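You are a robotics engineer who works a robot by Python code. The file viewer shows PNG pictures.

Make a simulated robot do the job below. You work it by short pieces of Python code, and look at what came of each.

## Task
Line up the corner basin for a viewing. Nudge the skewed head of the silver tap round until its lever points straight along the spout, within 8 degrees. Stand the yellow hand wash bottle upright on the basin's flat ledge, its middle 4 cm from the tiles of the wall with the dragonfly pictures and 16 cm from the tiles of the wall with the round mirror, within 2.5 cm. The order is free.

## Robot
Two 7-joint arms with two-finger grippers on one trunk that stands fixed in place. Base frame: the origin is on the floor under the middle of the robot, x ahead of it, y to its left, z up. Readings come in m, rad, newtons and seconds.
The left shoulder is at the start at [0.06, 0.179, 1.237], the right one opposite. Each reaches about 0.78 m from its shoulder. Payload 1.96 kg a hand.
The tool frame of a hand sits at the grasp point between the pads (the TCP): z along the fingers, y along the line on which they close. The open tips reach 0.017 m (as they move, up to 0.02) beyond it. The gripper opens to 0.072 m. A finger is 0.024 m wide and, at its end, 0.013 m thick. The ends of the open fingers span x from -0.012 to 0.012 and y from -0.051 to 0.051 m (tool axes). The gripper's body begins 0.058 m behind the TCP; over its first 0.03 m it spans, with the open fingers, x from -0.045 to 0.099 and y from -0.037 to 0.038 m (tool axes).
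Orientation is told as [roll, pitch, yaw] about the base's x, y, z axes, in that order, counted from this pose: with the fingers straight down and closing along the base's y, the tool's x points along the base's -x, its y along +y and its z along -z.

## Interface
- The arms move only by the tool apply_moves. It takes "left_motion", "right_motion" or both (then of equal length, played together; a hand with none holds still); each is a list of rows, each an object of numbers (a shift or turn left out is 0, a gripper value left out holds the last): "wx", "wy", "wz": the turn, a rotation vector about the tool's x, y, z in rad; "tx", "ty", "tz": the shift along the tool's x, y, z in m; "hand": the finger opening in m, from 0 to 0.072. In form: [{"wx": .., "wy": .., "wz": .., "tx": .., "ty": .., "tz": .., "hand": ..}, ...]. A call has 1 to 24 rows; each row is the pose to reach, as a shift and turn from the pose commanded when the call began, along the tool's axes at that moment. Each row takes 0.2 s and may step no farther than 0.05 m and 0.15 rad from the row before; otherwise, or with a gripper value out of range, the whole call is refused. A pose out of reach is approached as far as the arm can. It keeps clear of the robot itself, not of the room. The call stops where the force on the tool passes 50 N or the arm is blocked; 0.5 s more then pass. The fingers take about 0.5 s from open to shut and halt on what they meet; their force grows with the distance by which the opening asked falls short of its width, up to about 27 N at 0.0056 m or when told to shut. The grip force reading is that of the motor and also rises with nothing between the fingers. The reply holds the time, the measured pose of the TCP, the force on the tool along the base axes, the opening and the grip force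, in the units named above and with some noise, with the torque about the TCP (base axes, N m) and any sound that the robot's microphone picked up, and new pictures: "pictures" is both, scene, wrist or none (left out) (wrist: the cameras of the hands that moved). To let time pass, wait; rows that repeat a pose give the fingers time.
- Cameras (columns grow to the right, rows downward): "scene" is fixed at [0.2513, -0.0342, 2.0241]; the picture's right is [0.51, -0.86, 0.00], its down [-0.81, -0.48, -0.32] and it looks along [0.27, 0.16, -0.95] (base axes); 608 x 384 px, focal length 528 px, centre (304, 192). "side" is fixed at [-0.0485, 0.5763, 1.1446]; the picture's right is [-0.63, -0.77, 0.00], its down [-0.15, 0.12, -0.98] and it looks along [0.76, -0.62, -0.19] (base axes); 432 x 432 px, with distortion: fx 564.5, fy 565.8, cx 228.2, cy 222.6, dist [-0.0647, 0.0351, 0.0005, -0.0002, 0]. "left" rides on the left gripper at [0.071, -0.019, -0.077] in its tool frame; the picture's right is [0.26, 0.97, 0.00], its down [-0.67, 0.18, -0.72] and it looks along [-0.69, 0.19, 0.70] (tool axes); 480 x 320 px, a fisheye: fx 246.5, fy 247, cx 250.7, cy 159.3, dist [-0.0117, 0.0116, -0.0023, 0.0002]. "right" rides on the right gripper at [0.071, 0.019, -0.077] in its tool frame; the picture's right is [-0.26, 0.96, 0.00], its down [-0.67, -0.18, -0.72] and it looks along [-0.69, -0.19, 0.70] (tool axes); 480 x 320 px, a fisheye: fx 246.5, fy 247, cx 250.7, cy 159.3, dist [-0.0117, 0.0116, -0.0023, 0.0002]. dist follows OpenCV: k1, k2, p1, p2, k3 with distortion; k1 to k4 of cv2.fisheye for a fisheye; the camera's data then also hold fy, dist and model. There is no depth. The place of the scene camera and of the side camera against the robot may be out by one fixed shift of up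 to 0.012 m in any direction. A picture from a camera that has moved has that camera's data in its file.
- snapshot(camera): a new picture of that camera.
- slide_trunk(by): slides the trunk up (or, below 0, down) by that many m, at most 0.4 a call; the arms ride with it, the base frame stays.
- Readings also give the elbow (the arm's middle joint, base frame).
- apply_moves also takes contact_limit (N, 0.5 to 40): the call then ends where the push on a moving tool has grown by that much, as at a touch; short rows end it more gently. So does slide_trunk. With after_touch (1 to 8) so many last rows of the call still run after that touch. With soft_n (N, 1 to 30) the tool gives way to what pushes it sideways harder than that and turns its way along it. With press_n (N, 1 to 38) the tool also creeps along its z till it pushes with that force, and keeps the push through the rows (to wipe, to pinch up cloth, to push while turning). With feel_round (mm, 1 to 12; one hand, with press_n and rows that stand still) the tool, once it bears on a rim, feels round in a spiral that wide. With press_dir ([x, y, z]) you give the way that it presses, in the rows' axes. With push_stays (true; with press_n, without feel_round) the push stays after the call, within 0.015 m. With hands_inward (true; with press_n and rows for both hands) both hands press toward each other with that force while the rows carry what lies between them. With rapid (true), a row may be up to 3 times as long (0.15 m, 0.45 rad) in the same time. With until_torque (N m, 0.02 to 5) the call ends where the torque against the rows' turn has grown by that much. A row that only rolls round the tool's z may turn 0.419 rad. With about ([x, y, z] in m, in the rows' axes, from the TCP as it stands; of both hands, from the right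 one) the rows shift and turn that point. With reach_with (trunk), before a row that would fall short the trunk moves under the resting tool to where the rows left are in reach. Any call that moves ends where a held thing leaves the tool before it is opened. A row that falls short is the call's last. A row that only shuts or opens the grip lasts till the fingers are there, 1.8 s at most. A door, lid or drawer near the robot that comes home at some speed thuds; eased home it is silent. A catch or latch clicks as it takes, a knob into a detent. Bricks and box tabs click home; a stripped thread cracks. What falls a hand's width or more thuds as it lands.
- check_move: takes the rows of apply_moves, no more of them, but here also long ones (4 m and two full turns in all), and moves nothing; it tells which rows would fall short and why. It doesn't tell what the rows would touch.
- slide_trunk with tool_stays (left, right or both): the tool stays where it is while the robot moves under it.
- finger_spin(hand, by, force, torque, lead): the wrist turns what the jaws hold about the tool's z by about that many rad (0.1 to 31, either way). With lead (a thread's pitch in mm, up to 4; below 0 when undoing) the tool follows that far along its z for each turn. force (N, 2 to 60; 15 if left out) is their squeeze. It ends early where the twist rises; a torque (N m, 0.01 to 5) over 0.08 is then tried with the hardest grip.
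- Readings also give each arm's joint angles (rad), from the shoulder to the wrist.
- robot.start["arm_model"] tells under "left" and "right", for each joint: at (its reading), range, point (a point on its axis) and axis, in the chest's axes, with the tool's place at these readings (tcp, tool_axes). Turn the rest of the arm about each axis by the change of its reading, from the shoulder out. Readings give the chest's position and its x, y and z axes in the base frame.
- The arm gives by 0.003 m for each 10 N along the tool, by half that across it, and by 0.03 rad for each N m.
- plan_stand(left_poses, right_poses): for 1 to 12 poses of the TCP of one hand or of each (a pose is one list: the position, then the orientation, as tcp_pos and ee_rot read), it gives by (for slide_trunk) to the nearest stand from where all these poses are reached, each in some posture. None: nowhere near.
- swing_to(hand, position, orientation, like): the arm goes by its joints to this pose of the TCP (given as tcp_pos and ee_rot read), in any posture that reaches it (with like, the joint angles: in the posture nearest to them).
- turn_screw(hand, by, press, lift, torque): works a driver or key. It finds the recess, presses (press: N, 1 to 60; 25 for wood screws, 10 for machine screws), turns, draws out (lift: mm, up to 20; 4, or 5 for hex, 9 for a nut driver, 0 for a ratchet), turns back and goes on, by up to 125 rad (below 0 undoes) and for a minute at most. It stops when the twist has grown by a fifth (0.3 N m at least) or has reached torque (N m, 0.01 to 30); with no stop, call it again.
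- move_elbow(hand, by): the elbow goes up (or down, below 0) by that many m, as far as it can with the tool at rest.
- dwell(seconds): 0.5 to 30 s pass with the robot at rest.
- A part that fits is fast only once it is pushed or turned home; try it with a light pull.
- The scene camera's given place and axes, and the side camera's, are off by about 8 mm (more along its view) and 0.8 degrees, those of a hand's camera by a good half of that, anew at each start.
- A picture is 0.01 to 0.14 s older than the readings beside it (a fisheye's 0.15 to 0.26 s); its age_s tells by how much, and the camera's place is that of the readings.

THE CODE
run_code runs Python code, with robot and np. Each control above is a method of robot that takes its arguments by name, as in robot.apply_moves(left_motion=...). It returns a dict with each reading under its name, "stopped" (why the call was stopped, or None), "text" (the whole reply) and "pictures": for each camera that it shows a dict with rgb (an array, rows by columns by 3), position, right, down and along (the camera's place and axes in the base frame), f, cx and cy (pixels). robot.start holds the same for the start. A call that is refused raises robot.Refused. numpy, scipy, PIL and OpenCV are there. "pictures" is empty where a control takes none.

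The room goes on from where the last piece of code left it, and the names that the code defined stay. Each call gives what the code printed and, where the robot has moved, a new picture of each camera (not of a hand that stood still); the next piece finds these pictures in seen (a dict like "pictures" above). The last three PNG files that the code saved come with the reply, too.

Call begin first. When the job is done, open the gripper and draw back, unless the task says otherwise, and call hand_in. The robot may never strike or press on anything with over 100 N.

Request:
begin()

```text
The code runs in /workdir/runs/start0.
time_s: 0.0
left_tcp_pos: [0.3882, 0.2738, 1.1176]
left_ee_rot: [0.0, 0.002, 0.0]
left_contact_force: [0.3, 0.1, -0.7]
left_ft_torque: [-0.01, 0.02, -0.02]
left_finger_gap: 0.072
left_finger_force: 0.0
left_joint angles: [0.258, 0.202, -0.023, 2.119, 0.007, 0.82, -0.284]
left_elbow: [0.1465, 0.2016, 1.4957]
right_tcp_pos: [0.3994, -0.0501, 1.1462]
right_ee_rot: [-0.002, 0.002, -0.001]
right_contact_force: [0.0, -0.4, 0.1]
right_ft_torque: [0.03, -0.04, 0.0]
right_finger_gap: 0.0718
right_finger_force: 0.0
right_joint angles: [-0.414, 0.202, -0.056, 2.004, 0.014, 0.935, 0.351]
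right_elbow: [0.1408, -0.1423, 1.4942]
trunk travel left (down, up): [-0.782, 0.208]
chest position: [0.0026, 0.0009, 1.236]
chest axes: [[1.0, 0.0, -0.0014], [0.0, 1.0, -0.0006], [0.0014, 0.0006, 1.0]]
at 0 s; pictures: scene, right, left, side
```

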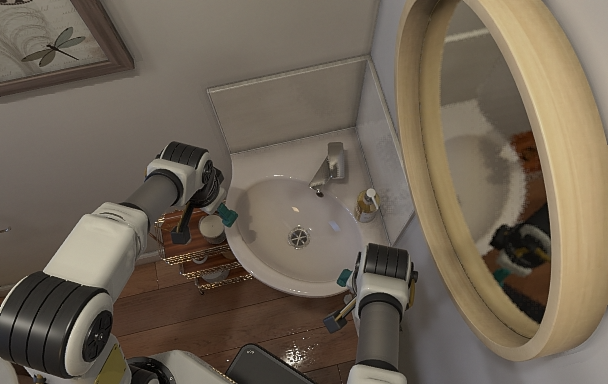

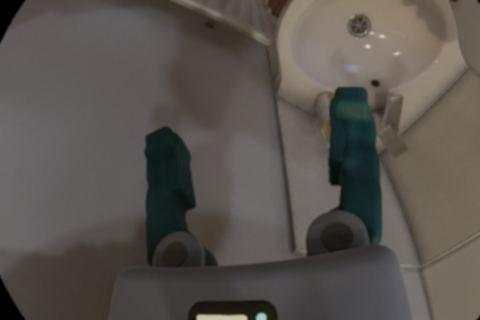

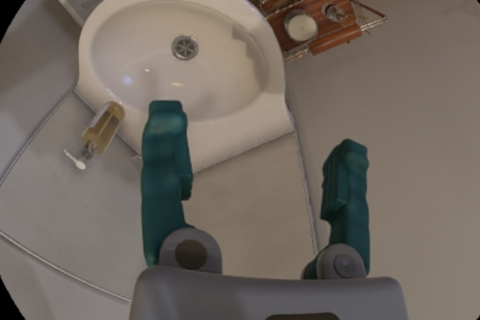

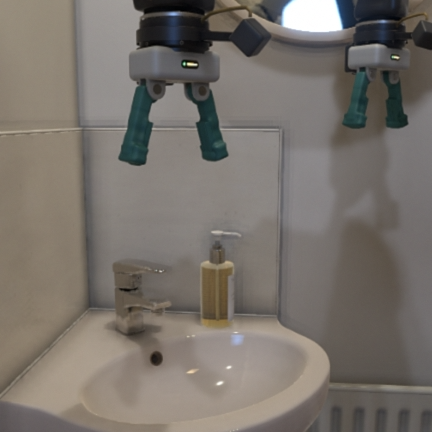

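```python
import numpy as np, cv2, json
from PIL import Image
s=robot.start
print(s.keys())
for k,v in s['pictures'].items():
    print(k,{a:(b if a!='rgb' else b.shape) for a,b in v.items()})
print(s['arm_model'])
def up(img,box,sc,name):
    x0,y0,x1,y1=box
    im=cv2.resize(img[y0:y1,x0:x1],None,fx=sc,fy=sc,interpolation=cv2.INTER_CUBIC)
    Image.fromarray(im).save(name)
up(s['pictures']['scene']['rgb'],(190,40,430,310),4,'a.png')
up(s['pictures']['side']['rgb'],(0,200,340,432),4,'b.png')
```

```text
dict_keys(['stopped', 'text', 'time_s', 'left_tcp_pos', 'left_ee_rot', 'left_contact_force', 'left_ft_torque', 'left_finger_gap', 'left_finger_force', 'left_joint angles', 'left_elbow', 'right_tcp_pos', 'right_ee_rot', 'right_contact_force', 'right_ft_torque', 'right_finger_gap', 'right_finger_force', 'right_joint angles', 'right_elbow', 'trunk travel left (down, up)', 'chest position', 'chest axes', 'pictures', 'arm_model'])
scene {'position': array([ 0.2513, -0.0342,  2.0241]), 'right': array([ 0.5107, -0.8598,  0.    ]), 'down': array([-0.8148, -0.4839, -0.3193]), 'along': array([ 0.2745,  0.1631, -0.9477]), 'f': 527.5, 'cx': 304.0, 'cy': 192.0, 'age_s': 0.077, 'rgb': (384, 608, 3)}
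right {'position': array([ 0.3284, -0.031 ,  1.2238]), 'right': array([ 2.645e-01,  9.644e-01, -1.000e-04]), 'down': array([ 0.6749, -0.185 ,  0.7144]), 'along': array([ 0.6889, -0.1889, -0.6999]), 'f': 246.5, 'cx': 250.7, 'cy': 159.3, 'fy': 247.0, 'dist': array([-0.0117,  0.0116, -0.0023,  0.0002]), 'model': 'fisheye', 'age_s': 0.167, 'rgb': (320, 480, 3)}
left {'position': array([0.3186, 0.2533, 1.1953]), 'right': array([-2.622e-01,  9.651e-01,  6.000e-04]), 'down': array([0.6748, 0.1829, 0.715 ]), 'along': array([ 0.69  ,  0.1878, -0.6991]), 'f': 246.5, 'cx': 250.7, 'cy': 159.3, 'fy': 247.0, 'dist': array([-0.0117,  0.0116, -0.0023,  0.0002]), 'model': 'fisheye', 'age_s': 0.194, 'rgb': (320, 480, 3)}
side {'position': array([-0.0485,  0.5763,  1.1446]), 'right': array([-0.6322, -0.7748,  0.    ]), 'down': array([-0.1471,  0.12  , -0.9818]), 'along': array([ 0.7607, -0.6207, -0.1898]), 'f': 564.5, 'cx': 228.2, 'cy': 222.6, 'fy': 565.8, 'dist': array([-0.0647,  0.0351,  0.0005, -0.0002,  0.    ]), 'model': 'radial', 'age_s': 0.074, 'rgb': (432, 432, 3)}
{'left': {'at': [0.25866, 0.20193, -0.02269, 2.1197, 0.00628, 0.81961, -0.28519], 'range': [[-2.25147, 2.25147], [-0.31416, 2.70526], [-2.56563, 2.56563], [0.03491, 2.56563], [-2.86234, 2.86234], [-2.00713, 0.95993], [-3.00197, 3.00197]], 'point': [[0.0584, 0.1779, -0.0994], [0.0582, 0.1778, 0.0006], [0.0738, 0.1819, 0.0799], [0.1427, 0.2009, 0.2582], [0.2358, 0.228, 0.2153], [0.3853, 0.2719, 0.0703], [0.3855, 0.2719, 0.0003]], 'axis': [[-0.0014, -0.0006, 1.0], [-0.2558, 0.9667, 0.0002], [-0.1925, -0.0507, -0.98], [-0.2773, 0.9608, 0.0047], [-0.7027, -0.2061, 0.681], [-0.2814, 0.9596, 0.0001], [-0.002, -0.0007, 1.0]], 'slides': [False, False, False, False, False, False, False], 'tcp': [0.3857, 0.272, -0.1177], 'tool_axes':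 [[-1.0, 0.0, -0.002], [0.0, 1.0, 0.0007], [0.002, 0.0007, -1.0]]}, 'right': {'at': [-0.41329, 0.20333, -0.05585, 2.00294, 0.01379, 0.93515, 0.35064], 'range': [[-2.25147, 2.25147], [-0.31416, 2.70526], [-2.56563, 2.56563], [0.03491, 2.56563], [-2.86234, 2.86234], [-2.00713, 0.95993], [-3.00197, 3.00197]], 'point': [[0.0584, -0.1792, -0.0996], [0.0582, -0.1793, 0.0004], [0.0731, -0.1728, 0.0797], [0.1395, -0.1457, 0.2579], [0.2344, -0.1105, 0.2264], [0.3955, -0.0516, 0.1004], [0.3957, -0.0516, 0.0304]], 'axis': [[0.0014, 0.0006, -1.0], [-0.4016, 0.9158, 0.0], [0.1835, 0.0805, 0.9797], [-0.351, 0.9363, -0.0112], [0.7569, 0.2766, -0.592], [-0.3433, 0.9392, -0.0001], [0.0019, 0.0006, -1.0]], 'slides': [False, False, False, False, False, False, False], 'tcp': [0.3959, -0.0515, -0.0876], 'tool_axes': [[-1.0, 0.0003, -0.0019], [0.0003, 1.0, 0.0006], [0.0019, 0.0006, -1.0]]}}
at 0 s; pictures: a.png, b.png
```

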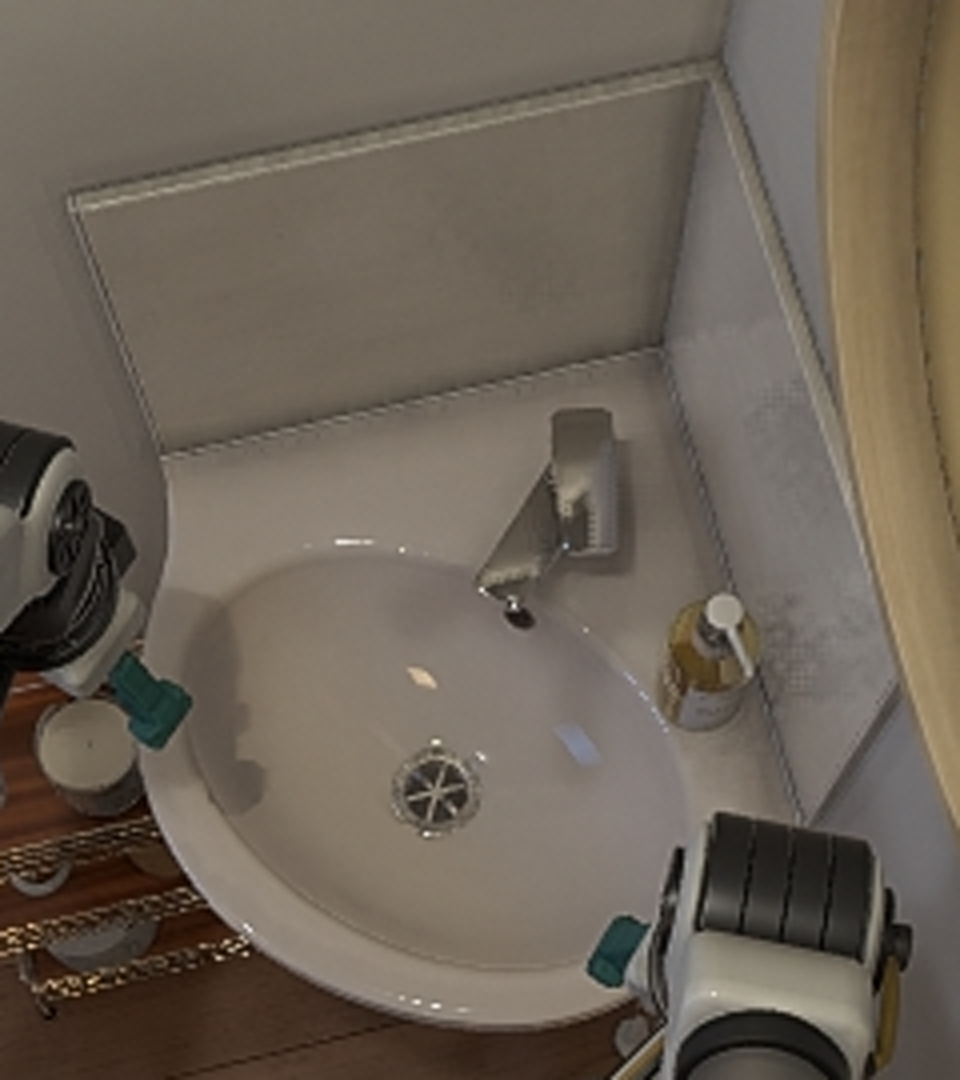

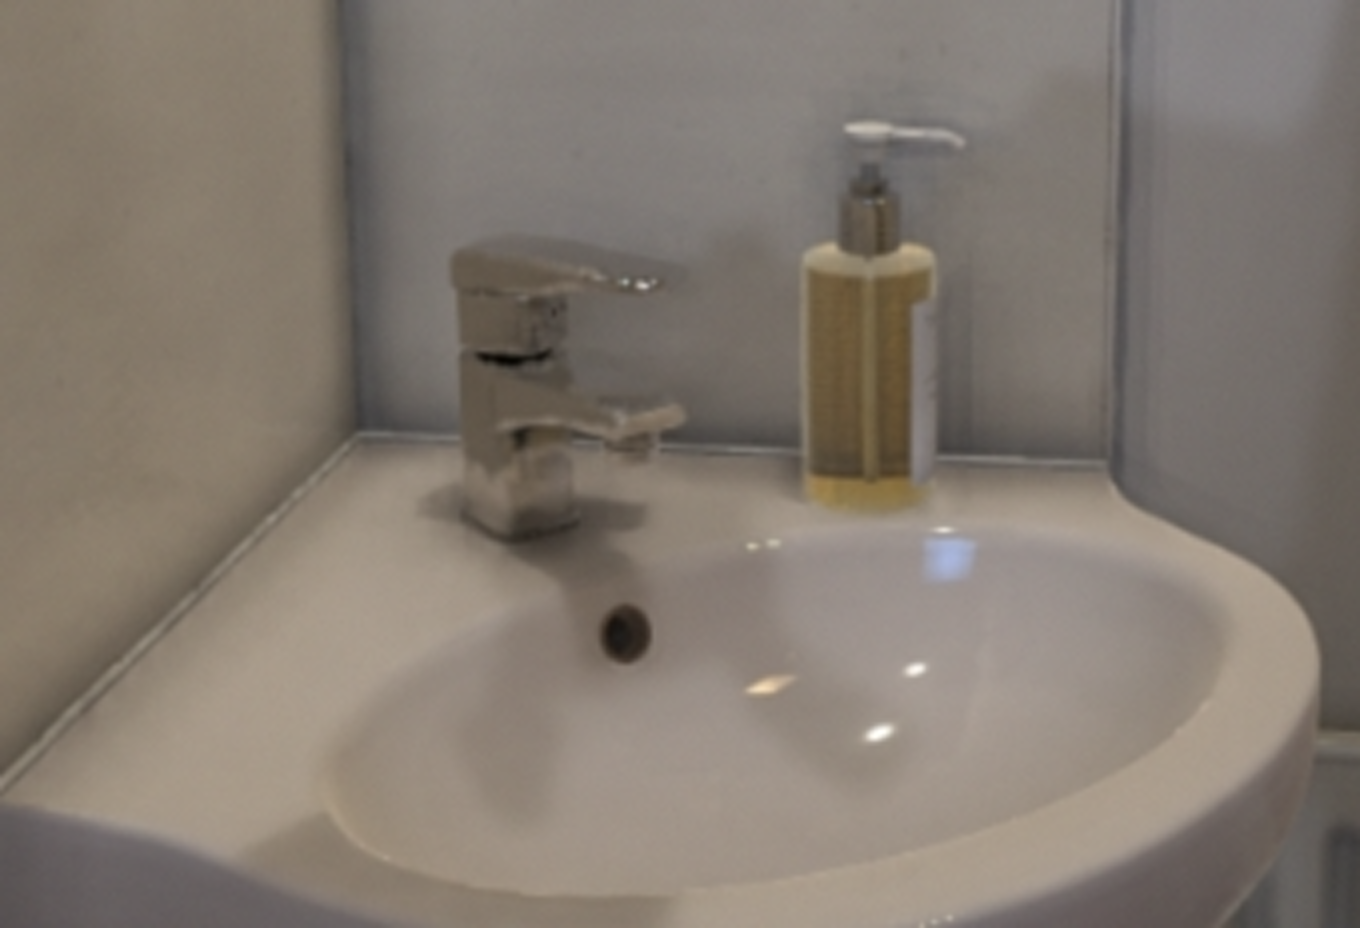

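```python
def ray(c,u,v):
    K=np.array([[c['f'],0,c['cx']],[0,c.get('fy',c['f']),c['cy']],[0,0,1.]])
    p=np.array([[[u,v]]],float)
    m=c.get('model')
    if m=='fisheye': x,y=cv2.fisheye.undistortPoints(p,K,np.array(c['dist'],float))[0,0]
    elif m=='radial': x,y=cv2.undistortPoints(p,K,np.array(c['dist'],float))[0,0]
    else: x,y=(u-c['cx'])/c['f'],(v-c['cy'])/c['f']
    d=x*np.array(c['right'])+y*np.array(c['down'])+np.array(c['along'])
    return np.array(c['position']),d/np.linalg.norm(d)
def proj(c,P):
    P=np.atleast_2d(np.array(P,float))-c['position']
    Q=np.stack([P@c['right'],P@c['down'],P@c['along']],1)
    K=np.array([[c['f'],0,c['cx']],[0,c.get('fy',c['f']),c['cy']],[0,0,1.]])
    m=c.get('model')
    if m=='fisheye':
        r=np.hypot(Q[:,0],Q[:,1]);th=np.arctan2(r,Q[:,2]);k=c['dist']
        td=th*(1+k[0]*th**2+k[1]*th**4+k[2]*th**6+k[3]*th**8)
        return np.stack([K[0,0]*td*Q[:,0]/r+K[0,2],K[1,1]*td*Q[:,1]/r+K[1,2]],1)
    d=np.array(c['dist'],float) if m=='radial' else np.zeros(5)
    return cv2.projectPoints(Q,np.zeros(3),np.zeros(3),K,d)[0][:,0]
def tri(*obs):
    A=np.zeros((3,3));b=np.zeros(3);rs=[]
    for c,u,v in obs:
        o,d=ray(c,u,v);M=np.eye(3)-np.outer(d,d);A+=M;b+=M@o;rs.append((o,M))
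    P=np.linalg.solve(A,b)
    return P,[round(float(np.linalg.norm(M@(P-o))),4) for o,M in rs]
def onz(c,u,v,z):
    o,d=ray(c,u,v);return o+d*(z-o[2])/d[2]
np.set_printoptions(precision=4,suppress=True)
P0=s['pictures'];SC=P0['scene'];SD=P0['side']
a=lambda x,y:(SC,190+(x+.5)/4-.5,40+(y+.5)/4-.5)
b=lambda x,y:(SD,(x+.5)/4-.5,200+(y+.5)/4-.5)
for n,o in dict(corner=(a(663,348),b(357,435)),tileR=(a(803,822),b(1108,463)),topc=(a(712,72),(SD,81,128)),pump=(a(724,610),b(868,126)),noz=(a(750,675),b(962,143)),over=(a(519,615),b(625,633)),levtip=(a(590,552),b(660,280)),sptip=(a(508,585),b(650,415))).items():
    print(n,*tri(*o))
up(P0['left']['rgb'],(0,0,320,240),4,'a.png')
up(P0['right']['rgb'],(240,0,480,240),4,'b.png')
```

```text
corner [0.8294 0.1624 0.8056] [0.0114, 0.0114]
tileR [ 0.5979 -0.0635  0.8089] [0.0053, 0.0053]
topc [0.8257 0.1651 1.1181] [0.0091, 0.0091]
pump [0.6369 0.032  0.9598] [0.007, 0.007]
noz [0.6142 0.0028 0.9529] [0.0066, 0.0066]
over [0.6335 0.1514 0.78  ] [0.0079, 0.0079]
levtip [0.649  0.1193 0.9085] [0.0103, 0.0103]
sptip [0.6167 0.151  0.8717] [0.0055, 0.0055]
at 0 s; pictures: a.png, b.png
```

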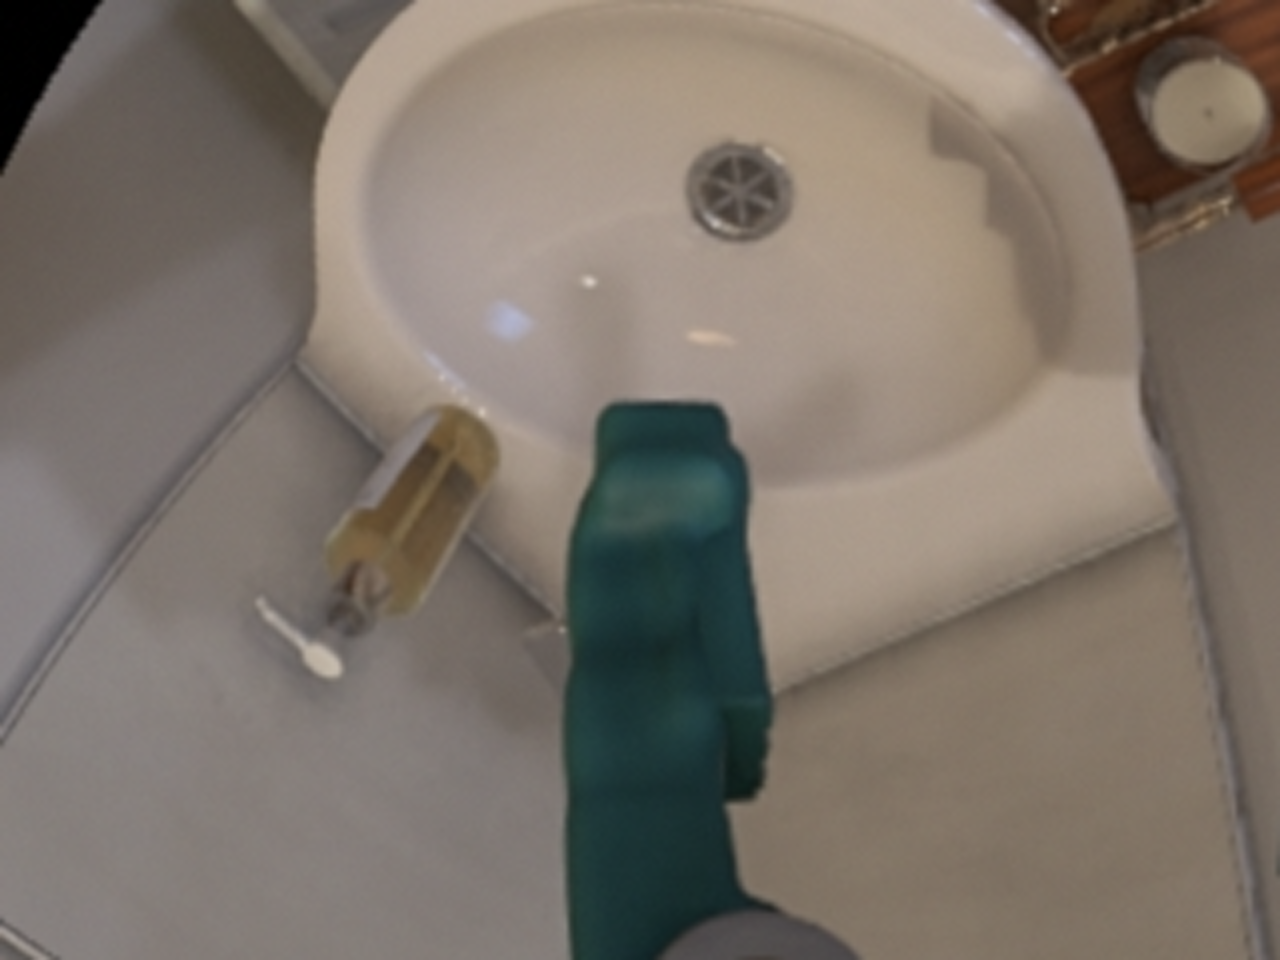

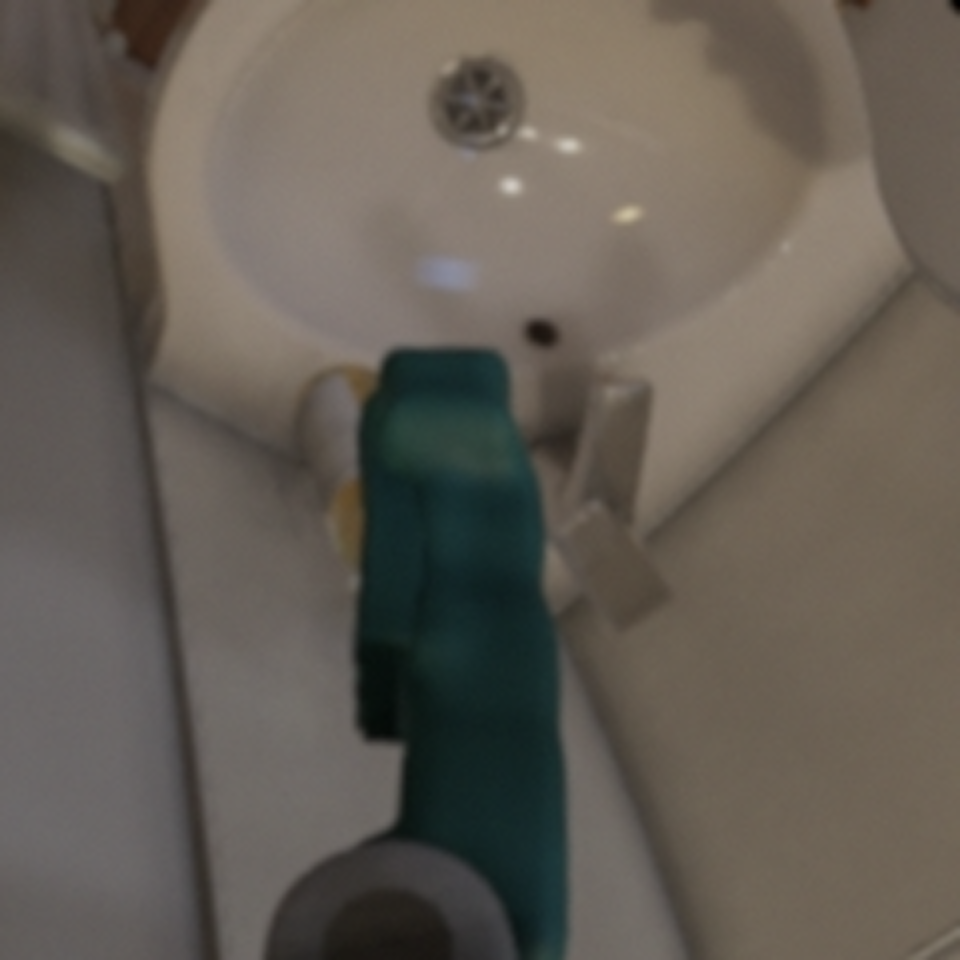

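```python
from scipy.spatial.transform import Rotation as Rot, Slerp
R0=np.diag([-1.,1,-1])
def Rof(rpy): return Rot.from_euler('xyz',rpy).as_matrix()@R0
def rpyof(R): return Rot.from_matrix(R@R0.T).as_euler('xyz')
def RH(head,tilt,spin=0):
    # tilt (deg) from straight down toward heading (deg); spin about tool z
    return Rot.from_euler('z',head,degrees=True).as_matrix()@Rot.from_euler('y',-tilt,degrees=True).as_matrix()@R0@Rot.from_euler('z',spin,degrees=True).as_matrix()
last=dict(s)
def pose(h='left'): return np.array(last[h+'_tcp_pos']),Rof(last[h+'_ee_rot'])
cmd={h:pose(h) for h in ('left','right')}
def mkrows(p,R,h='left',step=0.03,astep=0.1,hand=None,frm=None):
    p0,Ra=frm if frm is not None else cmd[h]
    dp=Ra.T@(np.array(p)-p0);w=Rot.from_matrix(Ra.T@R).as_rotvec()
    n=int(max(1,np.ceil(np.linalg.norm(dp)/step),np.ceil(np.linalg.norm(w)/astep)))
    rows=[]
    for i in range(1,n+1):
        f=i/n;r=dict(zip(('tx','ty','tz','wx','wy','wz'),map(float,np.r_[dp*f,w*f])))
        if hand is not None:r['hand']=hand
        rows.append(r)
    return rows
def show(r,h='left'):
    print('t',r['time_s'],'stop',r['stopped'],'pos',r[h+'_tcp_pos'],'rot',r[h+'_ee_rot'],'F',r[h+'_contact_force'],'T',r[h+'_ft_torque'],'gap',r[h+'_finger_gap'],r[h+'_finger_force'],'elb',r[h+'_elbow'],'q',r[h+'_joint angles'],'chest',r['chest position'])
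def go(p,R,h='left',step=0.03,astep=0.1,hand=None,verbose=True,**kw):
    global last
    rows=mkrows(p,R,h,step,astep,hand)
    assert len(rows)<=24,len(rows)
    r=robot.apply_moves(**{h+'_motion':rows},**kw)
    last=r
    pm,Rm=pose(h)
    if r['stopped'] is None and np.linalg.norm(pm-p)<0.004 and Rot.from_matrix(Rm.T@R).magnitude()<0.025: cmd[h]=(np.array(p,float),R)
    else:
        cmd[h]=(pm,Rm);print('NOT REACHED',r['text'])
    if verbose:show(r,h)
    return r
def chk(p,R,h='left'):
    r=robot.check_move(**{h+'_motion':mkrows(p,R,h,0.05,0.15)[:24]});print(r['text'])
print(rpyof(RH(0,30)),RH(0,30))
chk([0.55,0.2,1.06],RH(0,0))
chk([0.6,0.18,1.06],RH(0,10))
chk([0.637,0.032,0.875],RH(-35,50))
chk([0.688,0.248,0.875],RH(10,50))
```

```text
[ 0.     -0.5236  0.    ] [[-0.866  0.     0.5  ]
 [ 0.     1.     0.   ]
 [-0.5    0.    -0.866]]
every row is in reach
every row is in reach
every row is in reach
every row is in reach
at 0 s; pictures: scene, side
```

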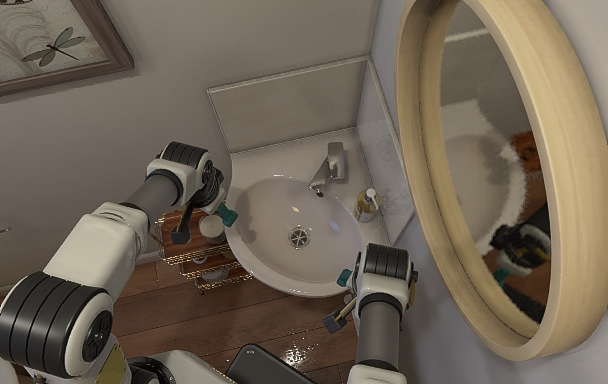

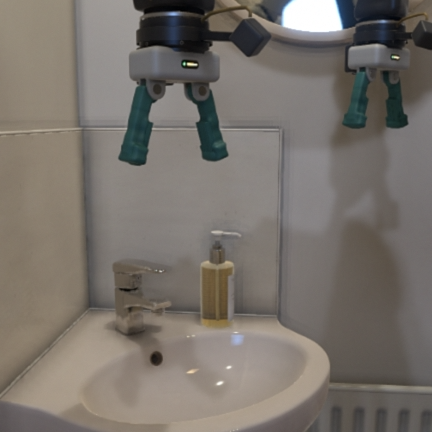

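```python
import time
V={}
def snap(name,cam='left'):
    robot.dwell(seconds=0.5)
    r=robot.snapshot(camera=cam)
    V[name]=r['pictures'][cam]
    return V[name]
V['L0']=P0['left'];V['R0']=P0['right'];V['SC']=SC;V['SD']=SD
go([0.52,0.2,1.05],RH(0,15))
c=snap('L1');up(c['rgb'],(0,0,480,320),3,'a.png')
go([0.60,0.17,1.03],RH(0,15))
c=snap('L2');up(c['rgb'],(0,0,480,320),3,'b.png')
```

```text
t 1.8 stop None pos [0.52, 0.1996, 1.0508] rot [-0.001, -0.258, 0.005] F [-0.8, 0.1, -0.2] T [-0.02, -0.02, -0.01] gap 0.072 0.0 elb [0.2376, 0.1936, 1.4443] q [0.07, 0.579, 0.021, 1.834, 0.01, 0.469, -0.059] chest [0.0021, 0.0011, 1.2369]
t 4.0 stop None pos [0.6024, 0.1694, 1.0291] rot [0.002, -0.264, 0.002] F [-0.9, 0.4, 0.5] T [-0.01, -0.02, 0.02] gap 0.072 0.2 elb [0.2865, 0.1736, 1.3861] q [-0.024, 0.86, -0.005, 1.401, -0.007, 0.614, 0.03] chest [0.0024, 0.001, 1.2369]
at 5 s; pictures: scene, left, side, a.png, b.png
```

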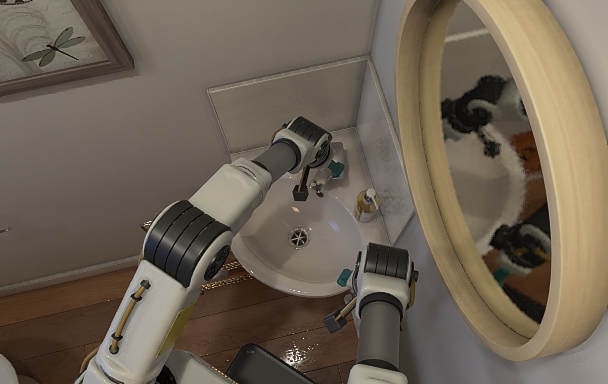

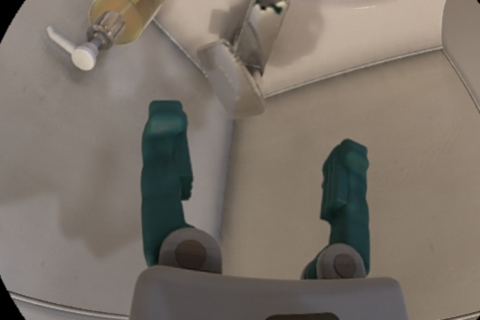

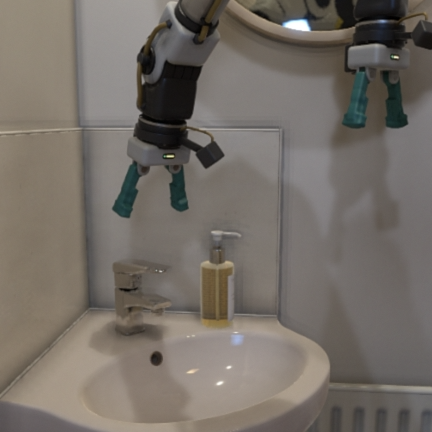

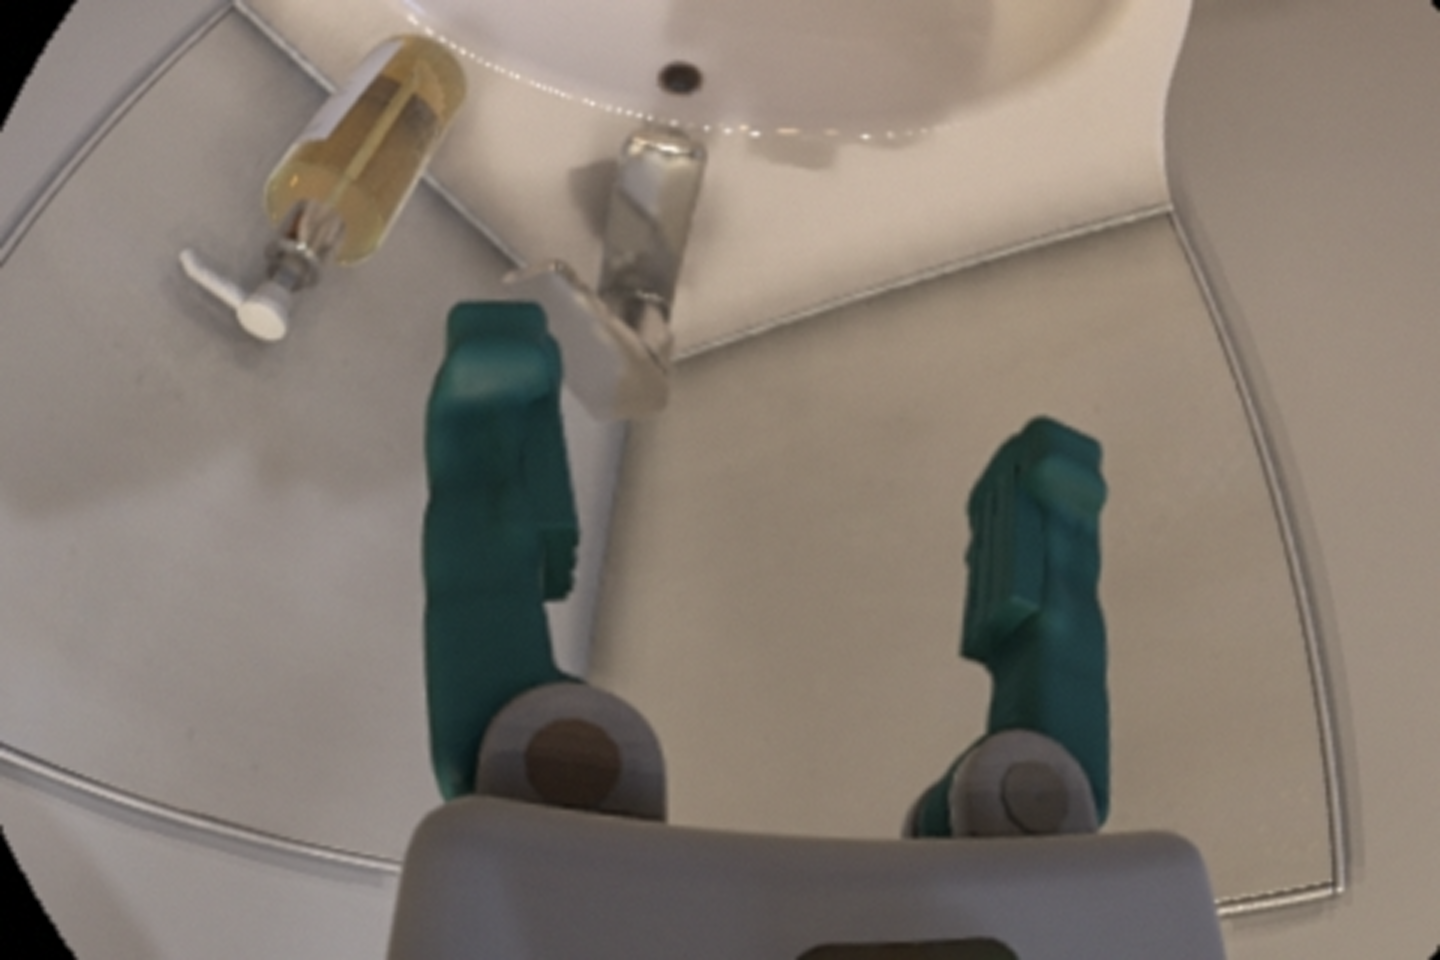

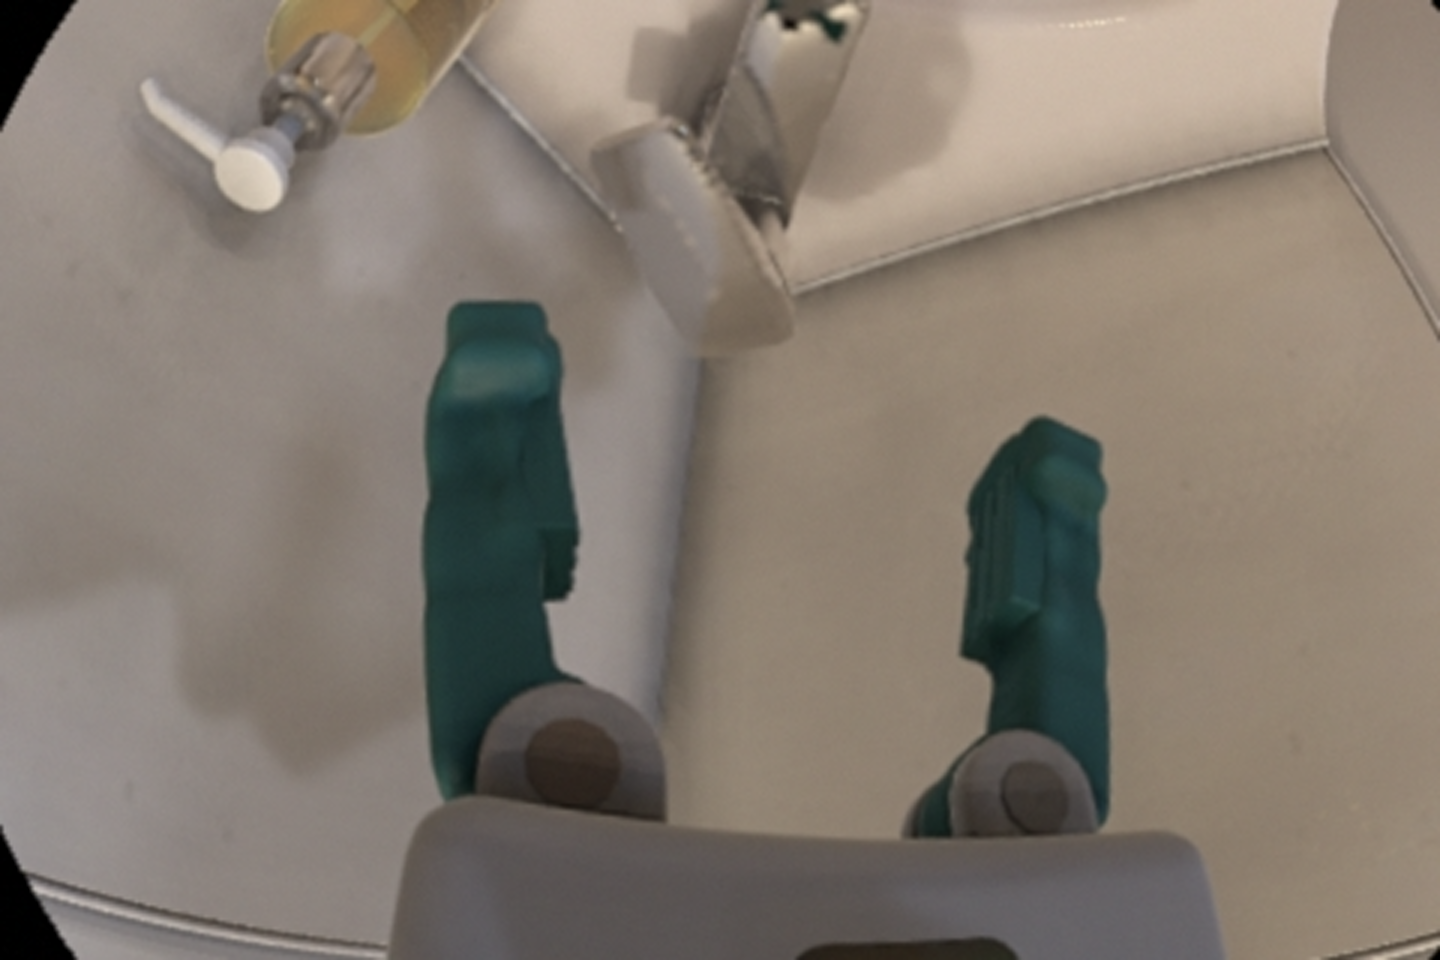

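```python
go([0.575,0.13,1.02],RH(-10,0))
c=snap('L3');up(c['rgb'],(0,0,480,320),3,'a.png')
go([0.53,0.24,0.97],RH(-35,5))
c=snap('L4');up(c['rgb'],(0,0,480,320),3,'b.png')
go([0.50,0.12,0.93],RH(-5,10))
c=snap('L5');up(c['rgb'],(0,0,480,320),3,'c.png')
```

```text
t 5.9 stop None pos [0.5759, 0.1282, 1.0213] rot [0.0, 0.002, -0.178] F [0.8, 0.2, 0.3] T [0.02, -0.01, -0.01] gap 0.072 0.0 elb [0.2985, 0.1605, 1.364] q [-0.072, 0.956, 0.04, 1.234, -0.042, 0.951, -0.059] chest [0.0024, 0.0009, 1.2369]
t 8.1 stop None pos [0.5298, 0.2379, 0.9712] rot [-0.003, -0.088, -0.605] F [0.3, -1.5, -0.2] T [0.01, 0.01, -0.03] gap 0.072 0.0 elb [0.2854, 0.2383, 1.3785] q [0.279, 0.904, 0.168, 1.553, -0.113, 0.632, -0.695] chest [0.0023, 0.001, 1.2369]
t 10.3 stop None pos [0.5014, 0.1186, 0.9313] rot [0.0, -0.18, -0.088] F [-0.9, 0.0, -1.5] T [-0.03, -0.03, 0.01] gap 0.072 0.0 elb [0.287, 0.1379, 1.3786] q [-0.173, 0.895, -0.038, 1.763, 0.058, 0.304, 0.009] chest [0.0021, 0.0011, 1.2369]
at 11 s; pictures: scene, left, side, a.png, b.png, c.png
```

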